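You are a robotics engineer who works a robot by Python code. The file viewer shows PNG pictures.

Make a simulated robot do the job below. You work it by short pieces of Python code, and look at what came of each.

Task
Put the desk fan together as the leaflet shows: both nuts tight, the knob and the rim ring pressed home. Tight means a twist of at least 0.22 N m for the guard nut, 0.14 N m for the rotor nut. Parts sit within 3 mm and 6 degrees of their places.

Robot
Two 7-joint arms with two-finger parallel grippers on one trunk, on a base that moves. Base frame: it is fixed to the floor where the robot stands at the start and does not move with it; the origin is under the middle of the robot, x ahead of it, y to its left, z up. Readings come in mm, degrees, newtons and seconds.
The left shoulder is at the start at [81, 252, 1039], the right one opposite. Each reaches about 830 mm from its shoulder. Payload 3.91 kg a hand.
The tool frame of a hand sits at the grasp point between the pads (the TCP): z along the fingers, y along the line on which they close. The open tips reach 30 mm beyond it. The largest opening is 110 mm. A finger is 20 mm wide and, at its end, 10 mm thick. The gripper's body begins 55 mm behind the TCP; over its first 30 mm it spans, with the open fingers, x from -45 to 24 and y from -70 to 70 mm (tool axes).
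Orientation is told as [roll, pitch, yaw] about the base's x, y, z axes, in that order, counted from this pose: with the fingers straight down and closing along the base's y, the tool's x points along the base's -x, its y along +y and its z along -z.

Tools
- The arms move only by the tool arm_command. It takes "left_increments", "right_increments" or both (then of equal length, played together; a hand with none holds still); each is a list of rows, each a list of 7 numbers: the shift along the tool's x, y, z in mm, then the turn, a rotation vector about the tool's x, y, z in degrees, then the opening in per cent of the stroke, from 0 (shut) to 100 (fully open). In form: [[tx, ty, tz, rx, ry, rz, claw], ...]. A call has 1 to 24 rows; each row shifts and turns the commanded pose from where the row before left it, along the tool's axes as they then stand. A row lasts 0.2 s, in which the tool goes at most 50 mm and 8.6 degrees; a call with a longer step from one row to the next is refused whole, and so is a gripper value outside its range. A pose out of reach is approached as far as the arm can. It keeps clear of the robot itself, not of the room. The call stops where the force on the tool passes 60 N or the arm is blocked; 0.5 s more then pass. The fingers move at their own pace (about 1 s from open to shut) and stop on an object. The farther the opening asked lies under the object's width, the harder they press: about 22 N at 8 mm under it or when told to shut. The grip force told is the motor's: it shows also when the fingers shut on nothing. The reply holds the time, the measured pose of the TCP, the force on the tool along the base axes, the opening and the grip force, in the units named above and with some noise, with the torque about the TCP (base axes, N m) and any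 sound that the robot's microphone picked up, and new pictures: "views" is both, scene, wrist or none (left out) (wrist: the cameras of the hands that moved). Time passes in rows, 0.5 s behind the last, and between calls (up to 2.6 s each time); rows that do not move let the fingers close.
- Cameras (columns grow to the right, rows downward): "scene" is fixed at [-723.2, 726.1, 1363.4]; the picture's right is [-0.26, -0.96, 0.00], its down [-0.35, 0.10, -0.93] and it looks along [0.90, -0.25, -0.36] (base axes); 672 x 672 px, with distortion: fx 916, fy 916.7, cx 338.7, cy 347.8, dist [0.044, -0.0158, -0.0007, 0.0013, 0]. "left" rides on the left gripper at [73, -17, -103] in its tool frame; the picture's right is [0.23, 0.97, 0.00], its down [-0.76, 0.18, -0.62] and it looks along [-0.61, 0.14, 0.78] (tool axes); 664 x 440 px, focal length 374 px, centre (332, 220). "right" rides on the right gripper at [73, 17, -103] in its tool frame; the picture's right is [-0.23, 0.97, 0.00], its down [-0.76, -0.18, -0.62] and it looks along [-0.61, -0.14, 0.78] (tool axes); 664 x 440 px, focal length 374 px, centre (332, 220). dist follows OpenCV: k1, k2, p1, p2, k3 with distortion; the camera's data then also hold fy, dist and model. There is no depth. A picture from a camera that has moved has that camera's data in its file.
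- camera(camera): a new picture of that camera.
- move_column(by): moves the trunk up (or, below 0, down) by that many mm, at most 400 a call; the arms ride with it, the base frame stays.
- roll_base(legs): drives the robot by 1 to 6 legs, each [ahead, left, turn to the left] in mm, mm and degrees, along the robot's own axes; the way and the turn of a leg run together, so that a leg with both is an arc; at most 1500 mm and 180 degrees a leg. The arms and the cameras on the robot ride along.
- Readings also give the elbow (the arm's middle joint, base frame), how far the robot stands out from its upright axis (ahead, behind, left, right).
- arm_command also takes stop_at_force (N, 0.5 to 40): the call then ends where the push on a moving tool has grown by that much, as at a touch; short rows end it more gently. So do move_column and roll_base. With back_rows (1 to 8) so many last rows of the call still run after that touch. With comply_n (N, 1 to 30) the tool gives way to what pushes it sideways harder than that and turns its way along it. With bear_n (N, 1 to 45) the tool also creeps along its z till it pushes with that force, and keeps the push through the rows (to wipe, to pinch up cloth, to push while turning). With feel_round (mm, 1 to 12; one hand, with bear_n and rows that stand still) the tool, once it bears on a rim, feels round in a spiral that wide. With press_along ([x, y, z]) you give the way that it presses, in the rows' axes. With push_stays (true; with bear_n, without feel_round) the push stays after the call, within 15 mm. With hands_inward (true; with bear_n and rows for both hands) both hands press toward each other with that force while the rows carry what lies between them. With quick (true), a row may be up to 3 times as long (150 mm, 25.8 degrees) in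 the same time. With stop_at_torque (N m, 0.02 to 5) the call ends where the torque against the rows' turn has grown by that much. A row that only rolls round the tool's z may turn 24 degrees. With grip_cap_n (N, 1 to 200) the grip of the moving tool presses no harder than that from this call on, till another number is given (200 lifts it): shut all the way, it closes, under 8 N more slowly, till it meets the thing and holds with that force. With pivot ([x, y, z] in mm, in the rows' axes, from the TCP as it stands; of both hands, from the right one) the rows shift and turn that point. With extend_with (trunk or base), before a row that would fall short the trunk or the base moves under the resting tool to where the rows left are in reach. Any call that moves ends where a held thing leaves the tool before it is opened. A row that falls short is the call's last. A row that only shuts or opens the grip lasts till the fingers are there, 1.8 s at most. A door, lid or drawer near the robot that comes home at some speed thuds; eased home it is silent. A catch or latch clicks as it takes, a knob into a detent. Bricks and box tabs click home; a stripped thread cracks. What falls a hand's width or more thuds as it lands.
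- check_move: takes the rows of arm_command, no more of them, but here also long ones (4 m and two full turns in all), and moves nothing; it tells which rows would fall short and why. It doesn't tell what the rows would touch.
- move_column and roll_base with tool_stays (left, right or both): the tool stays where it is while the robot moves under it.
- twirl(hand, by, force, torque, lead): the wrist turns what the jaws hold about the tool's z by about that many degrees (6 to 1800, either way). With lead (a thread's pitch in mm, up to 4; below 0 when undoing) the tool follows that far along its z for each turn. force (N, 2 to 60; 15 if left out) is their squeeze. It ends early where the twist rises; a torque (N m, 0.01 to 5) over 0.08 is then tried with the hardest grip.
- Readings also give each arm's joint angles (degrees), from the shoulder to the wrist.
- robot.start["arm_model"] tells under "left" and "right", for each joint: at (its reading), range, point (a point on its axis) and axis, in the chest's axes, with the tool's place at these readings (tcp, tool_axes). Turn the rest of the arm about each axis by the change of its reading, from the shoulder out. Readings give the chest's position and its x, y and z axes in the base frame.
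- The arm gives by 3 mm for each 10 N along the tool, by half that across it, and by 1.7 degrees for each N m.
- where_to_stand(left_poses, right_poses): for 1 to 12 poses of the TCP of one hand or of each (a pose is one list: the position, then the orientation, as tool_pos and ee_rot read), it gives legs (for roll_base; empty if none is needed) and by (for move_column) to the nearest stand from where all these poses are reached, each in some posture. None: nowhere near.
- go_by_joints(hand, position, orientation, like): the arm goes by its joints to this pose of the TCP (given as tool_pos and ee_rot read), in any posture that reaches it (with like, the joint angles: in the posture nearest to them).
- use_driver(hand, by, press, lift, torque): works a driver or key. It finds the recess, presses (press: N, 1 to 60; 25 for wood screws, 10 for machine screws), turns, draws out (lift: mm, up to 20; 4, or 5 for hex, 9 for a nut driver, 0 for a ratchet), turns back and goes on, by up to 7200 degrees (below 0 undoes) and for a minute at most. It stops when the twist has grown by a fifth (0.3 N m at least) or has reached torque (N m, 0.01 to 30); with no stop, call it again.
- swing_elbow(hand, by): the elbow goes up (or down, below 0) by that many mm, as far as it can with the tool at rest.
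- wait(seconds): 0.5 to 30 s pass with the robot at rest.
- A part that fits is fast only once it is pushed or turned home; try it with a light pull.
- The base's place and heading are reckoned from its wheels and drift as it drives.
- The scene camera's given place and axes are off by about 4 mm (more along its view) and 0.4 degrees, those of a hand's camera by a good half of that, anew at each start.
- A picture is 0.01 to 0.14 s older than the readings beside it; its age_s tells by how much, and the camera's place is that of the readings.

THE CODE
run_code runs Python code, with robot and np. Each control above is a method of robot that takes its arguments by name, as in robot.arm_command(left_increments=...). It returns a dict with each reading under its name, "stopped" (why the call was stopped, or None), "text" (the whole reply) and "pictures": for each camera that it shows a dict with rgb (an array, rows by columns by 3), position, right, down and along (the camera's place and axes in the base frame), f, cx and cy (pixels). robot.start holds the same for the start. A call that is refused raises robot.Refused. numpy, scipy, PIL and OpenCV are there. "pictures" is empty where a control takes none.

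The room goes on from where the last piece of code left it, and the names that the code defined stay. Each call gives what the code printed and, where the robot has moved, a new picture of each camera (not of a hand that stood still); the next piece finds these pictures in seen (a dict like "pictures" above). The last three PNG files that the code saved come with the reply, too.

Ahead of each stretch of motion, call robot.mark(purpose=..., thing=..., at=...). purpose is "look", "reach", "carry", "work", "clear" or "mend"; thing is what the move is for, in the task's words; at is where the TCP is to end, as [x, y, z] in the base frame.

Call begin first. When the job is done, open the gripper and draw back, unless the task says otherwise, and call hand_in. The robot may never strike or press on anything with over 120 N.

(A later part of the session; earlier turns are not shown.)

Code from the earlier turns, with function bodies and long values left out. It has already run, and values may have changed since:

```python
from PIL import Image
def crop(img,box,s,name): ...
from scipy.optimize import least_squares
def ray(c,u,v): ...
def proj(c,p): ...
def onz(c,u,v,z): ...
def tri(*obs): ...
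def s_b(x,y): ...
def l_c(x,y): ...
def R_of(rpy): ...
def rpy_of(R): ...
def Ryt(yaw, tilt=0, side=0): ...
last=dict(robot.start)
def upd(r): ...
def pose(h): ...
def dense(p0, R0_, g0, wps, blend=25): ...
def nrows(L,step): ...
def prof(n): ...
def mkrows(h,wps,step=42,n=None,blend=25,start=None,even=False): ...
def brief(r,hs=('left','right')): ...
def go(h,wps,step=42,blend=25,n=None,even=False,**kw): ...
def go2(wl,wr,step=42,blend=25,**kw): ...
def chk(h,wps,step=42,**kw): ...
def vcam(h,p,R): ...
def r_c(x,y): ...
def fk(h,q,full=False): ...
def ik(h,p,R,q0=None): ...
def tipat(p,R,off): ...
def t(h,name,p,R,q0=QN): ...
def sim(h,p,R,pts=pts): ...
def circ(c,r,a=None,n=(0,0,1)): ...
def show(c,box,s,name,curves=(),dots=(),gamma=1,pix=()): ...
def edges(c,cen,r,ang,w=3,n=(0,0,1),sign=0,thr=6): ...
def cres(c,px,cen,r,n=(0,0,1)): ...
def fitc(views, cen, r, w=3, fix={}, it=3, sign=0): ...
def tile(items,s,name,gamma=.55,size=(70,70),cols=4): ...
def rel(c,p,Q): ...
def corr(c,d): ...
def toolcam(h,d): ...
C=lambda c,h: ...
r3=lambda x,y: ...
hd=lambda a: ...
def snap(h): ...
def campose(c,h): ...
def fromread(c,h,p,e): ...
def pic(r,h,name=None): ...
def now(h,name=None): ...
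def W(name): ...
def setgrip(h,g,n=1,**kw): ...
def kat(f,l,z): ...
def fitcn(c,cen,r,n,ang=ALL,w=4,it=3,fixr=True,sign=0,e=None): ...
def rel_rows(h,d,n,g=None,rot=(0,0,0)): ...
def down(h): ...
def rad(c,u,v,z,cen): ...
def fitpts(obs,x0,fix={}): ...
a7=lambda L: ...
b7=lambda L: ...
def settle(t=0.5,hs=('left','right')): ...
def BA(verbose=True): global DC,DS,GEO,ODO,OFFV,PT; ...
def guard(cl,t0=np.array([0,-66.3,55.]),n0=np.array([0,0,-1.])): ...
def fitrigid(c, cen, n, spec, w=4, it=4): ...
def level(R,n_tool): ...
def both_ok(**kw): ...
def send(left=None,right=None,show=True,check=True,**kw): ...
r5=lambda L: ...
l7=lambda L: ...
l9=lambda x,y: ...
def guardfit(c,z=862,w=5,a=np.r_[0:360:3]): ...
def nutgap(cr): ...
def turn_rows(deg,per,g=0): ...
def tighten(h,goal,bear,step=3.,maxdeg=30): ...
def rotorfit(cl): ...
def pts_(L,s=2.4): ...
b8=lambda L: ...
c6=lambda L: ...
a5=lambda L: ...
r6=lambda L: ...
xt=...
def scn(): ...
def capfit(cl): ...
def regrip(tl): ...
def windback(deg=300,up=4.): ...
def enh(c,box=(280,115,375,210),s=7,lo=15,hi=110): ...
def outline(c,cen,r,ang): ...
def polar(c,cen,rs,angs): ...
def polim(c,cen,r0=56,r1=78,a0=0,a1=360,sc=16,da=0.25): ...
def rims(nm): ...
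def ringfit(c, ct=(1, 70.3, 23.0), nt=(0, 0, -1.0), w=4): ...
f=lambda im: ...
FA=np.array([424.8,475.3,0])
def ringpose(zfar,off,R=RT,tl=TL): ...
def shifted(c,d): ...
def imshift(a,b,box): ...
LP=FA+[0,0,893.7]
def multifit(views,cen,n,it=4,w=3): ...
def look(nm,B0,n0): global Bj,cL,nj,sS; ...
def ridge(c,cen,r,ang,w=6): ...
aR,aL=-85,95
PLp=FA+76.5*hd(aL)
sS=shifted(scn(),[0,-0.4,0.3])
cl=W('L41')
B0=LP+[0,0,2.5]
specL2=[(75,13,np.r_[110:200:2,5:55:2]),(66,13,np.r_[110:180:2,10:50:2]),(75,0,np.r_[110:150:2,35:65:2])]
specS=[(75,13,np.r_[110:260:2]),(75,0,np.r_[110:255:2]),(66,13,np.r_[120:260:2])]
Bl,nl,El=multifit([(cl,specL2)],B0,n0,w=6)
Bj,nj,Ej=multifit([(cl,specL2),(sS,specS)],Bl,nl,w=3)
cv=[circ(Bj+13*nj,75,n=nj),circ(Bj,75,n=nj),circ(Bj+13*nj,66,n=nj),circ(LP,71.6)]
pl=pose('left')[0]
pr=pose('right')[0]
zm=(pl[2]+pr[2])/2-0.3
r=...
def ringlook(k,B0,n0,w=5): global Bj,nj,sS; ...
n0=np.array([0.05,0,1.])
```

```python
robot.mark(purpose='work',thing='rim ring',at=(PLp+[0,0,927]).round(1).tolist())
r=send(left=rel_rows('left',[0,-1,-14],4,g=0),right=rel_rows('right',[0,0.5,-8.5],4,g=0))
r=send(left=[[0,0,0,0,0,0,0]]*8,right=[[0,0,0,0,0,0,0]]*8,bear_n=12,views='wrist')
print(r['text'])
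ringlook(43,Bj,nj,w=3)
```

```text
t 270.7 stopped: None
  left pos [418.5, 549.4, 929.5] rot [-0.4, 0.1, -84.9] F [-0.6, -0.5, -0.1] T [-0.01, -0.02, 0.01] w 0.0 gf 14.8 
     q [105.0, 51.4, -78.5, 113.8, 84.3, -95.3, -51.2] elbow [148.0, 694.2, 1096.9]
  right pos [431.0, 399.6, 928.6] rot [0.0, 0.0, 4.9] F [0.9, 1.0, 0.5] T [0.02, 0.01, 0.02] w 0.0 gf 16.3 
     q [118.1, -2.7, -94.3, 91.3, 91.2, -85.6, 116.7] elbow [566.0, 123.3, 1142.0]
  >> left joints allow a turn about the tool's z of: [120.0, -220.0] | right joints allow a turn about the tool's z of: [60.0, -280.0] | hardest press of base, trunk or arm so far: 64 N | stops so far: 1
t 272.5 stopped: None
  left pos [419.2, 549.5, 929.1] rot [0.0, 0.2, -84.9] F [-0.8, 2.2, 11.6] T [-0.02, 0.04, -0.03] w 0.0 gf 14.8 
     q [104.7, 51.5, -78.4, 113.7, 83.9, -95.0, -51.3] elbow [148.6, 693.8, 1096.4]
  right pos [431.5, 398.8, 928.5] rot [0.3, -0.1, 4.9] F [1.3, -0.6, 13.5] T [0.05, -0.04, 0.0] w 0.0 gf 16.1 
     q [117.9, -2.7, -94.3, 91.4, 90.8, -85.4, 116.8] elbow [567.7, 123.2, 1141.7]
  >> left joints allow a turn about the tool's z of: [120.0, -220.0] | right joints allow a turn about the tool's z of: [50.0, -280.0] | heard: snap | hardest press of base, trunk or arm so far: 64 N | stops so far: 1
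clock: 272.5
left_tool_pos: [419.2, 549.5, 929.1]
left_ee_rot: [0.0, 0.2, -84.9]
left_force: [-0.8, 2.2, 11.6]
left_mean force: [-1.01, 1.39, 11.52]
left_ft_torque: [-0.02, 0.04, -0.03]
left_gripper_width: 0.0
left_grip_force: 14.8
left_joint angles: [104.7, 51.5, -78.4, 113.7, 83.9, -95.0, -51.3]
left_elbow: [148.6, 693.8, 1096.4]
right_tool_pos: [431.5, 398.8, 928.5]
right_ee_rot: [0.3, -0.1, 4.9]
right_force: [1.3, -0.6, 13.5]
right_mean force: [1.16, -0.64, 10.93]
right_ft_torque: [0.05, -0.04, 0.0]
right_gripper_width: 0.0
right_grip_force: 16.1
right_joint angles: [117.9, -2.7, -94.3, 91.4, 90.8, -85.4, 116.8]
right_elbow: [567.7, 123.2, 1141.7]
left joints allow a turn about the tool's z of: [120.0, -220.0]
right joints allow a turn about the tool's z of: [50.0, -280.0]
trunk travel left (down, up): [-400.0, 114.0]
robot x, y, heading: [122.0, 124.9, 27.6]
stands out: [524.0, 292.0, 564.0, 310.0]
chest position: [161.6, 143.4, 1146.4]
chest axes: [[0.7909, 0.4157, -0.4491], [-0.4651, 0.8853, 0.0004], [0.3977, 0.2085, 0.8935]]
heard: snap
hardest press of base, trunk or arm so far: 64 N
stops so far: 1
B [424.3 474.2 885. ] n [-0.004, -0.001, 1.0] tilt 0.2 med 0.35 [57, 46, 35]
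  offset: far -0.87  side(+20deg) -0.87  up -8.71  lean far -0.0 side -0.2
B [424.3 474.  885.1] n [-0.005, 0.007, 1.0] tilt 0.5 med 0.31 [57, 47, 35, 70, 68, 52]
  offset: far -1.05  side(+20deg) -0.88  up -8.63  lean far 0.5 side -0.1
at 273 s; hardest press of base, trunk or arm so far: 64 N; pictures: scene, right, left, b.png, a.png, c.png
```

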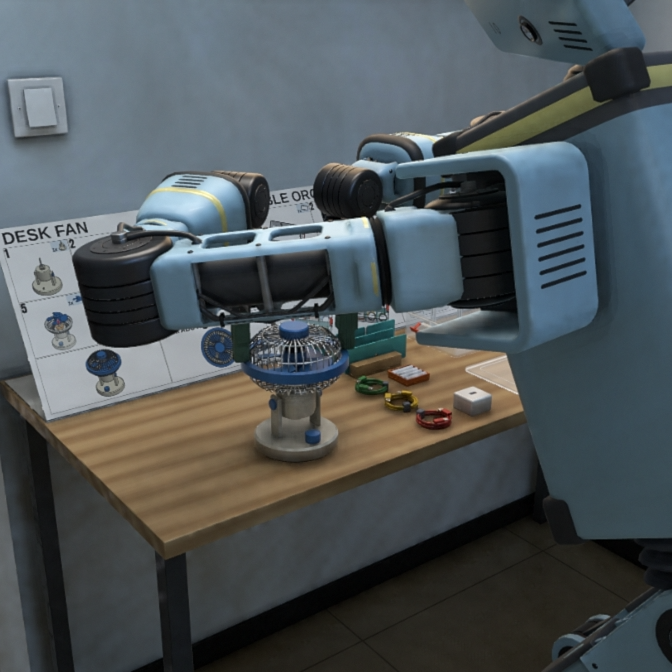

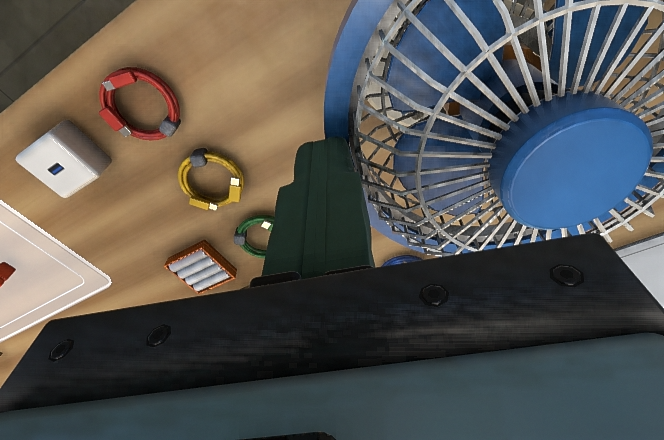

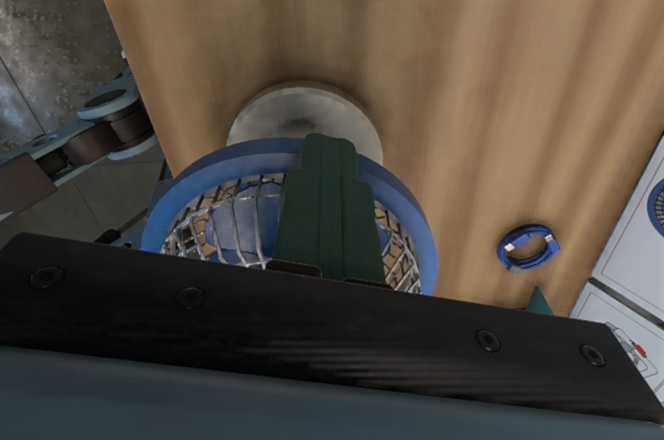

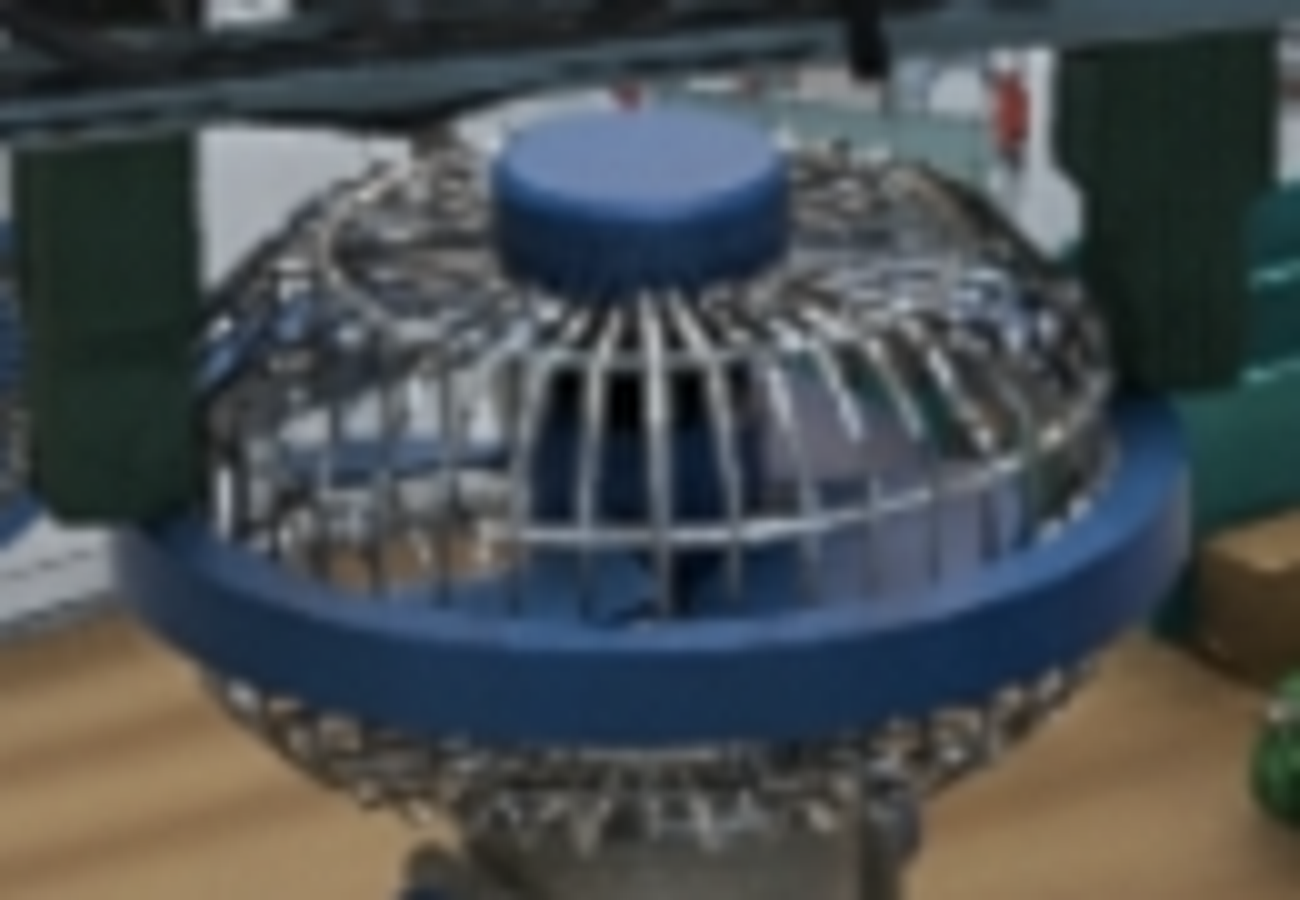

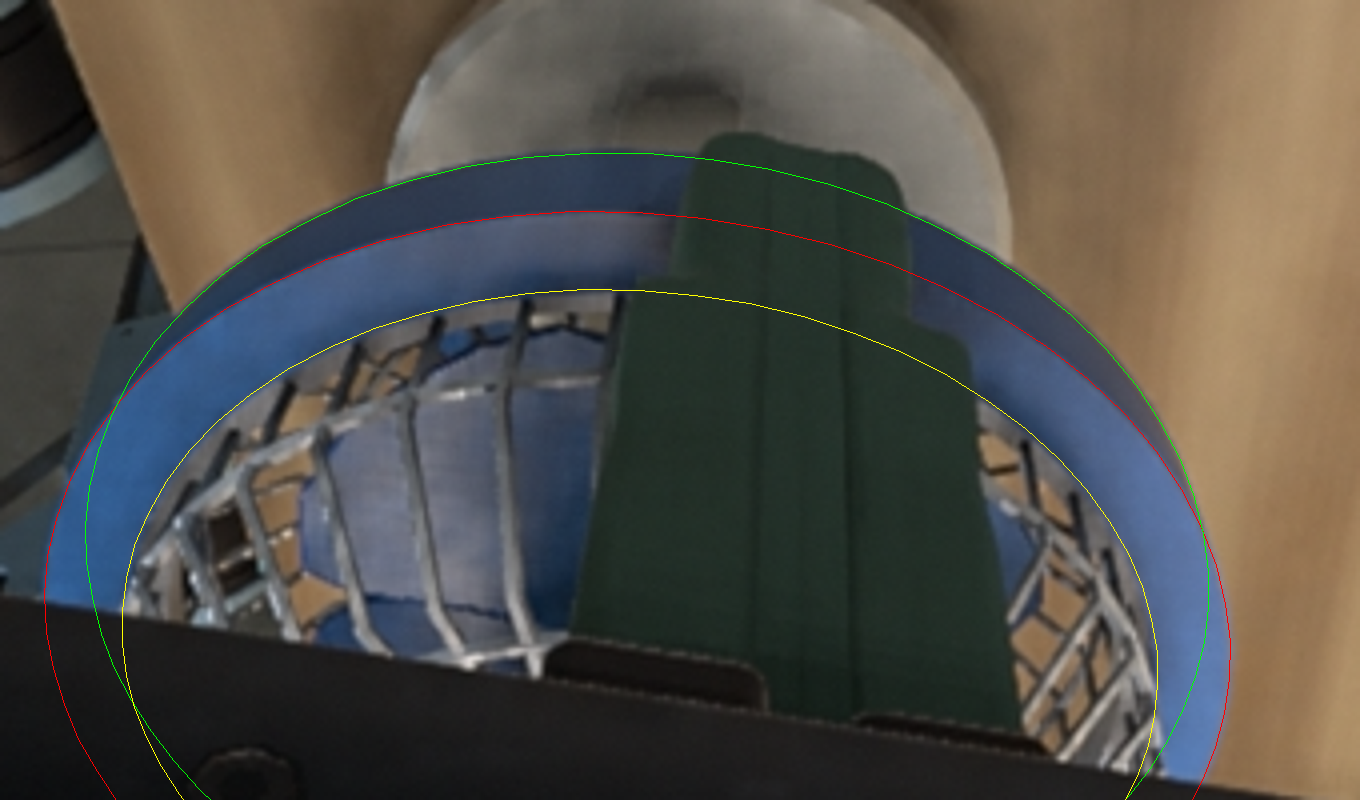

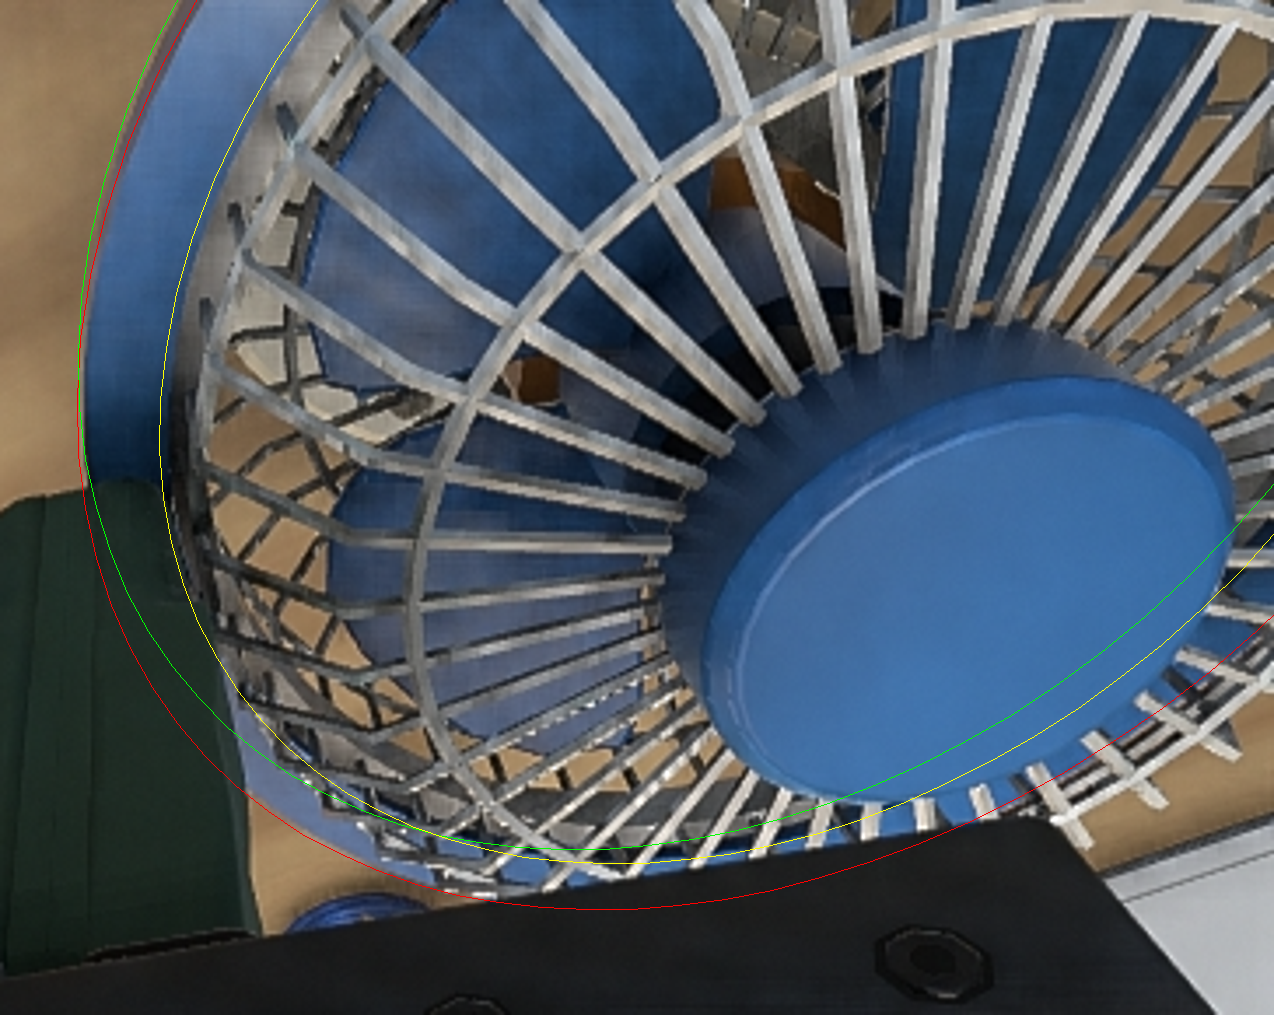

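```python
EL=FA+165*hd(100)+[0,0,1015]; ER=FA+210*hd(-65)+[0,0,1015]
robot.mark(purpose='clear',thing='rim ring',at=EL.round(1).tolist())
pl,Rl=pose('left'); pr,Rr=pose('right')
r=go2([(pl+4*hd(aL)+[0,0,38],Rl,0),(EL,Ryt(-80,8),80)],[(pr+4*hd(aR)+[0,0,38],Rr,0),(ER,Ryt(0),80)],step=32,blend=18,views='wrist')
s=scn(); crop(s['rgb'],(225,305,375,475),6,'a.png'); crop(s['rgb'],(0,205,270,425),5,'b.png')
cl=now('left','L44'); show(cl,(130,0,530,300),3.3,'c.png')
```

```text
t 274.6 stopped: None
  left pos [397.3, 639.3, 1008.5] rot [-0.3, -8.0, -80.0] F [0.5, -0.5, 0.6] T [0.01, 0.0, -0.01] w 88.0 gf 0.1 
     q [108.8, 60.9, -70.1, 103.0, 96.8, -100.5, -64.8] elbow [96.0, 706.8, 1123.1]
  right pos [512.7, 286.9, 1008.5] rot [-0.4, 0.0, 0.2] F [-0.5, -0.7, -0.4] T [-0.01, 0.0, -0.01] w 88.6 gf 0.1 
     q [124.3, 20.5, -88.2, 108.1, 98.5, -92.3, 115.4] elbow [616.4, -0.2, 1185.3]
  >> left joints allow a turn about the tool's z of: [100.0, -230.0] | right joints allow a turn about the tool's z of: [60.0, -280.0] | hardest press of base, trunk or arm so far: 64 N | stops so far: 1
at 275 s; hardest press of base, trunk or arm so far: 64 N; pictures: scene, right, left, a.png, b.png, c.png
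```

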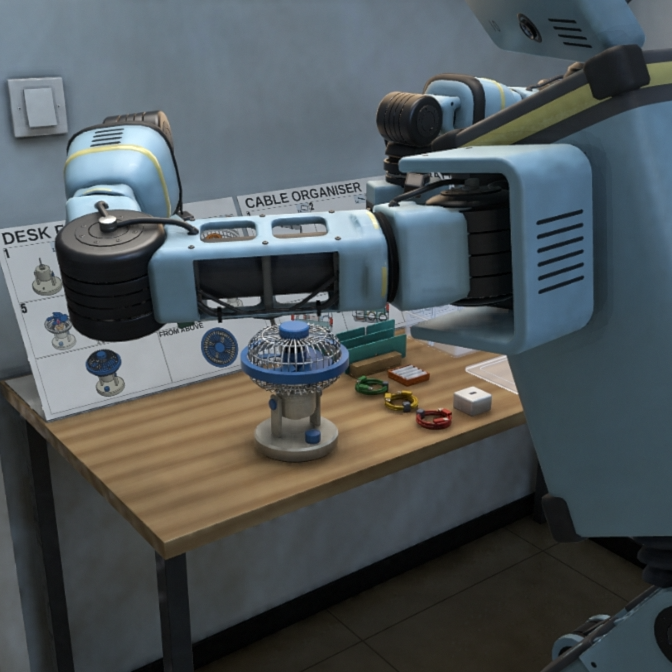

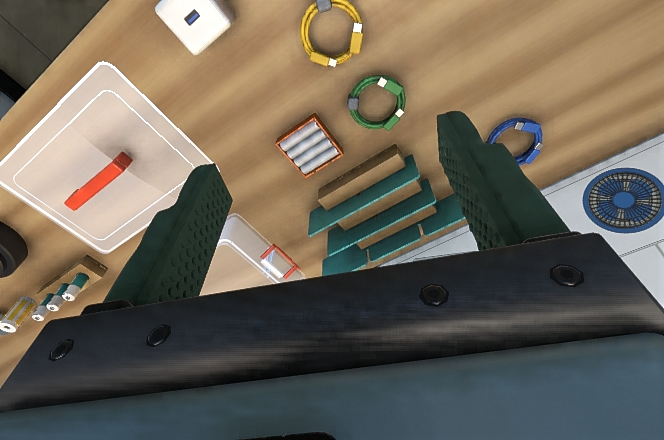

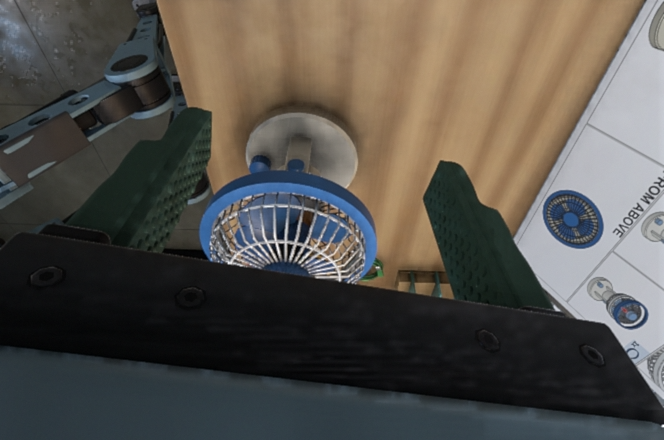

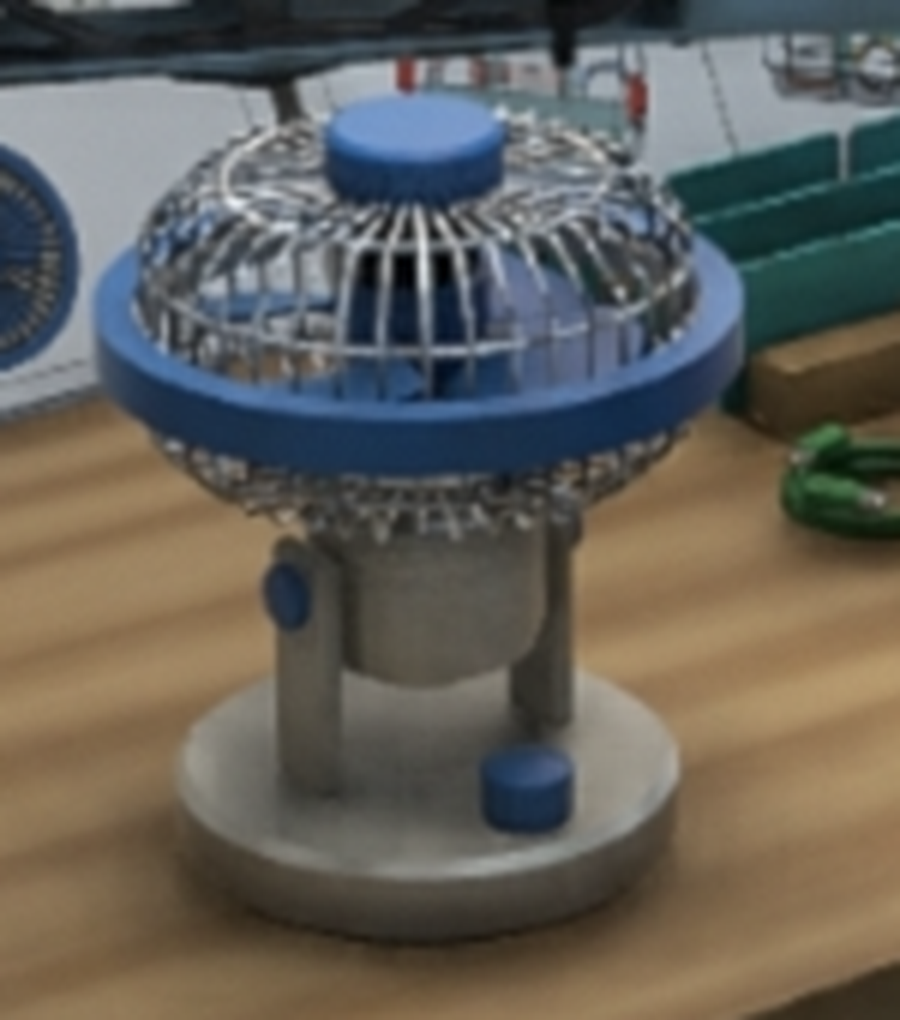

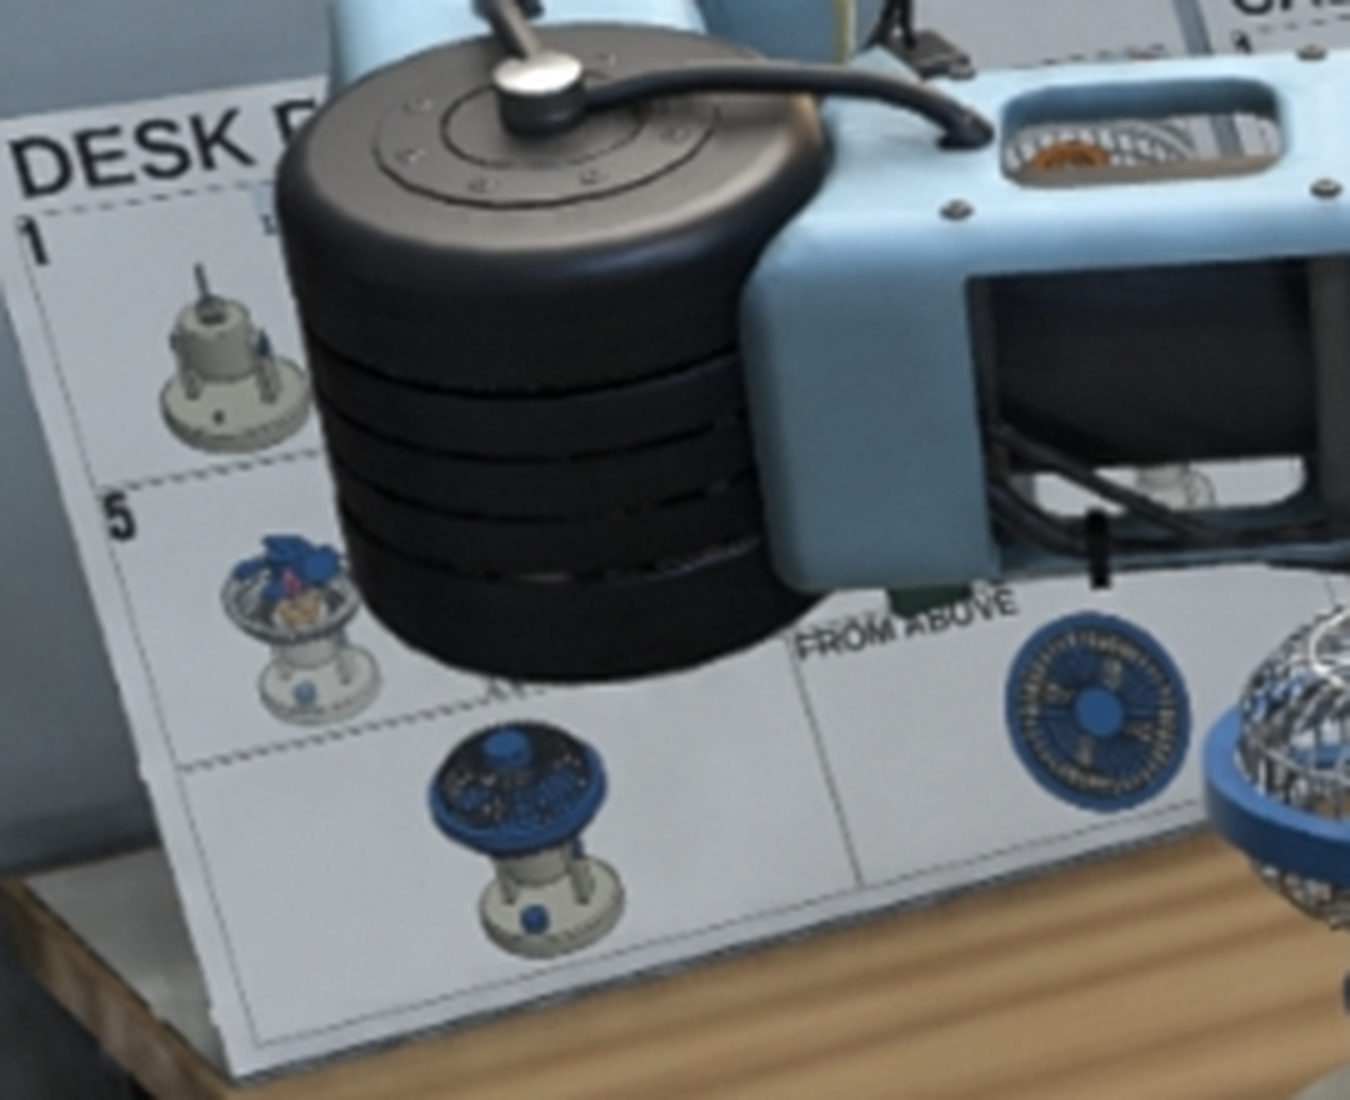

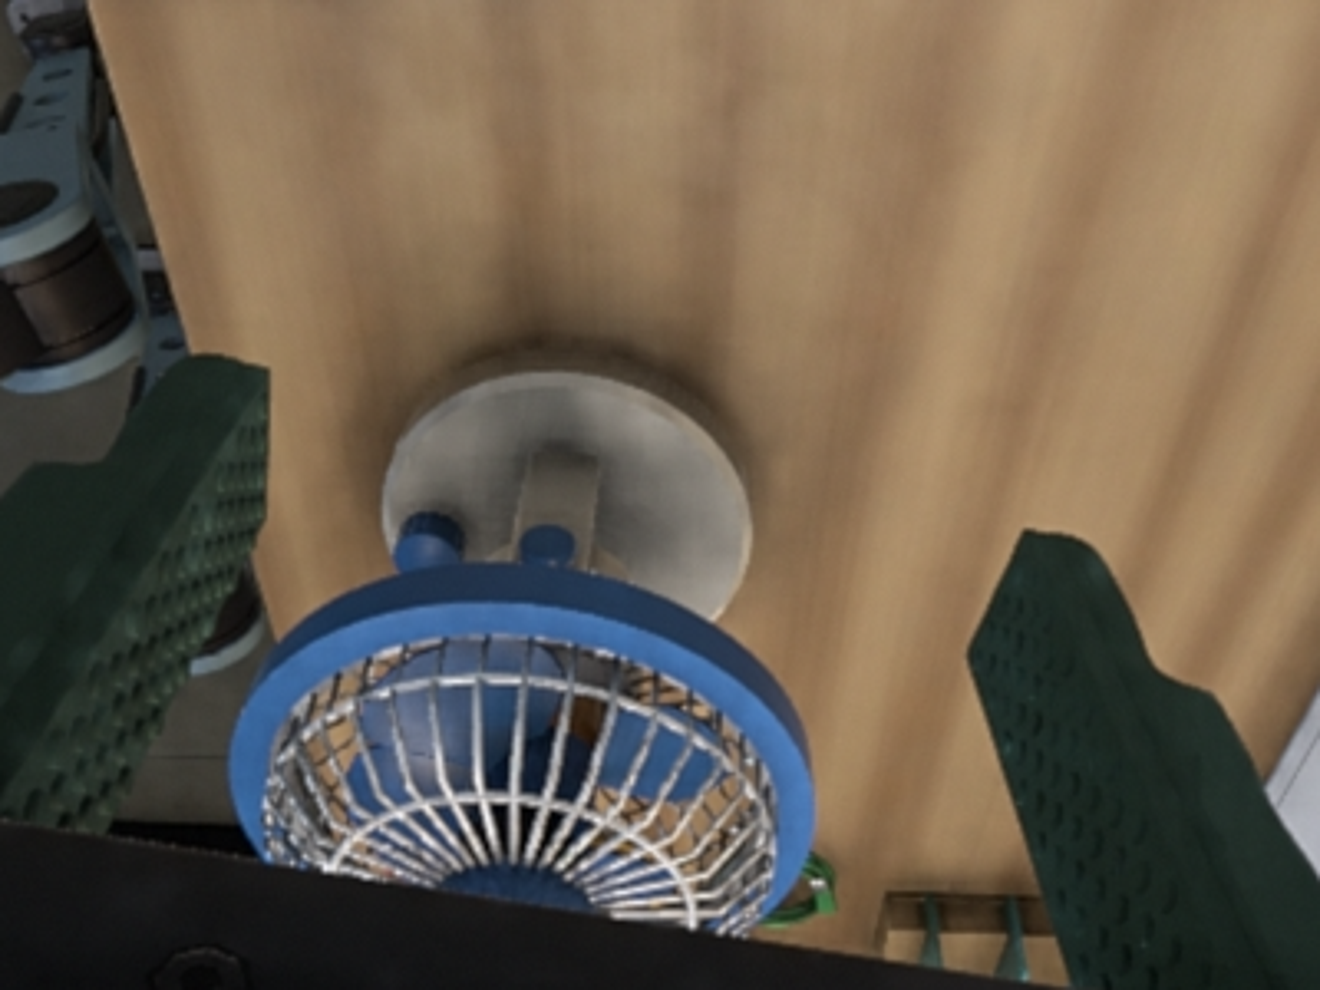

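```python
cl=W('L44'); sS=shifted(scn(),[0,-0.4,0.3])
Bl,nl,El=multifit([(cl,[(75,13,np.r_[10:200:2]),(66,13,np.r_[20:180:2]),(75,0,np.r_[55:150:2])])],Bj,nj,w=4)
wr=ridge(cl,Bl*[1,1,0]+[0,0,927.5],43.7,np.r_[40:170:2],w=3)
S=least_squares(lambda y:cres(cl,wr,np.r_[y,Bl[2]+42.4],43.7),Bl[:2],loss='cauchy',f_scale=.5); print('front guard off ring centre',(S.x-Bl[:2]).round(1))
a=robot.start['pictures']['scene']['rgb']; b=sS['rgb']
im=np.concatenate([a[290:500,40:540],b[290:500,40:540]],0)
Image.fromarray(im).resize((1400,1176),Image.BICUBIC).save('a.png')
tb,E=fitc([(W('R30'),np.r_[0:360:4])],[880.5,-232.6,839],29.4,w=4,fix={2:839,3:29.4}); print('lantern tube after the lift',tb[:2],'before',xt[:2])
```

```text
B [425.1 474.3 885. ] n [-0.001, 0.002, 1.0] tilt 0.1 med 0.18 [95, 49, 45]
  offset: far -1.08  side(+20deg) -0.04  up -8.65  lean far 0.1 side -0.0
front guard off ring centre [0.1 1. ]
fit [878.9, -232.23, 839.0, 29.4] n [59] med px 0.17
lantern tube after the lift [ 878.9 -232.2] before [ 880.5 -232.6]
at 275 s; hardest press of base, trunk or arm so far: 64 N; pictures: a.png
```

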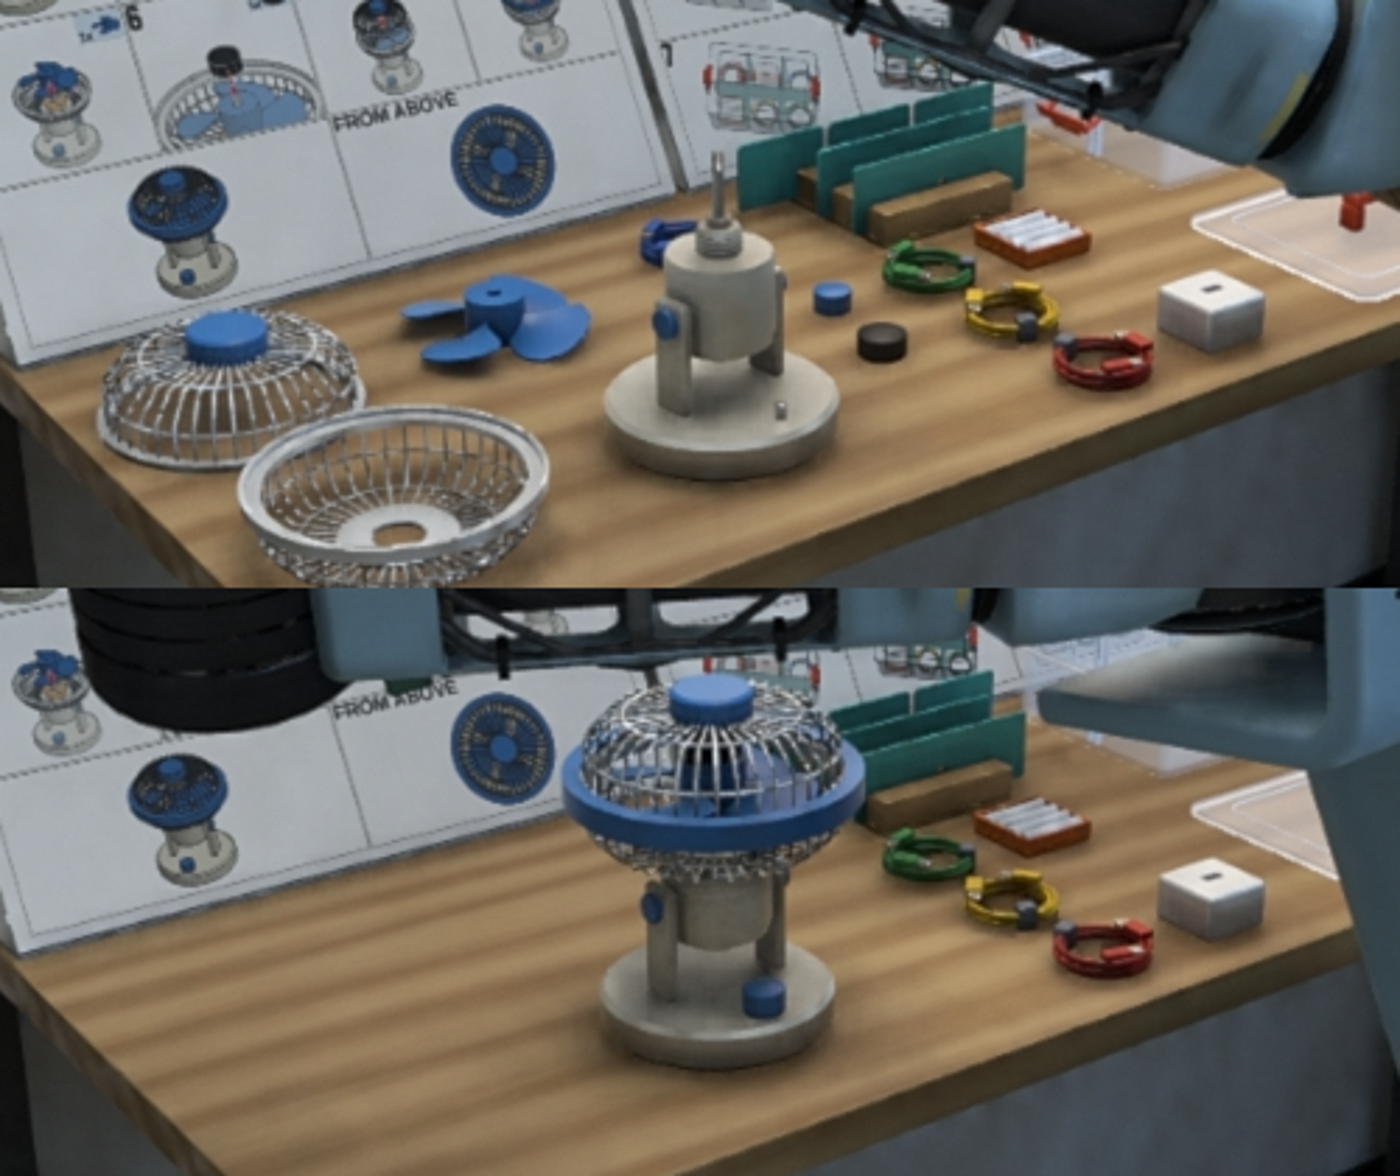

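Request:
hand_in()

```text
Handed in.
```

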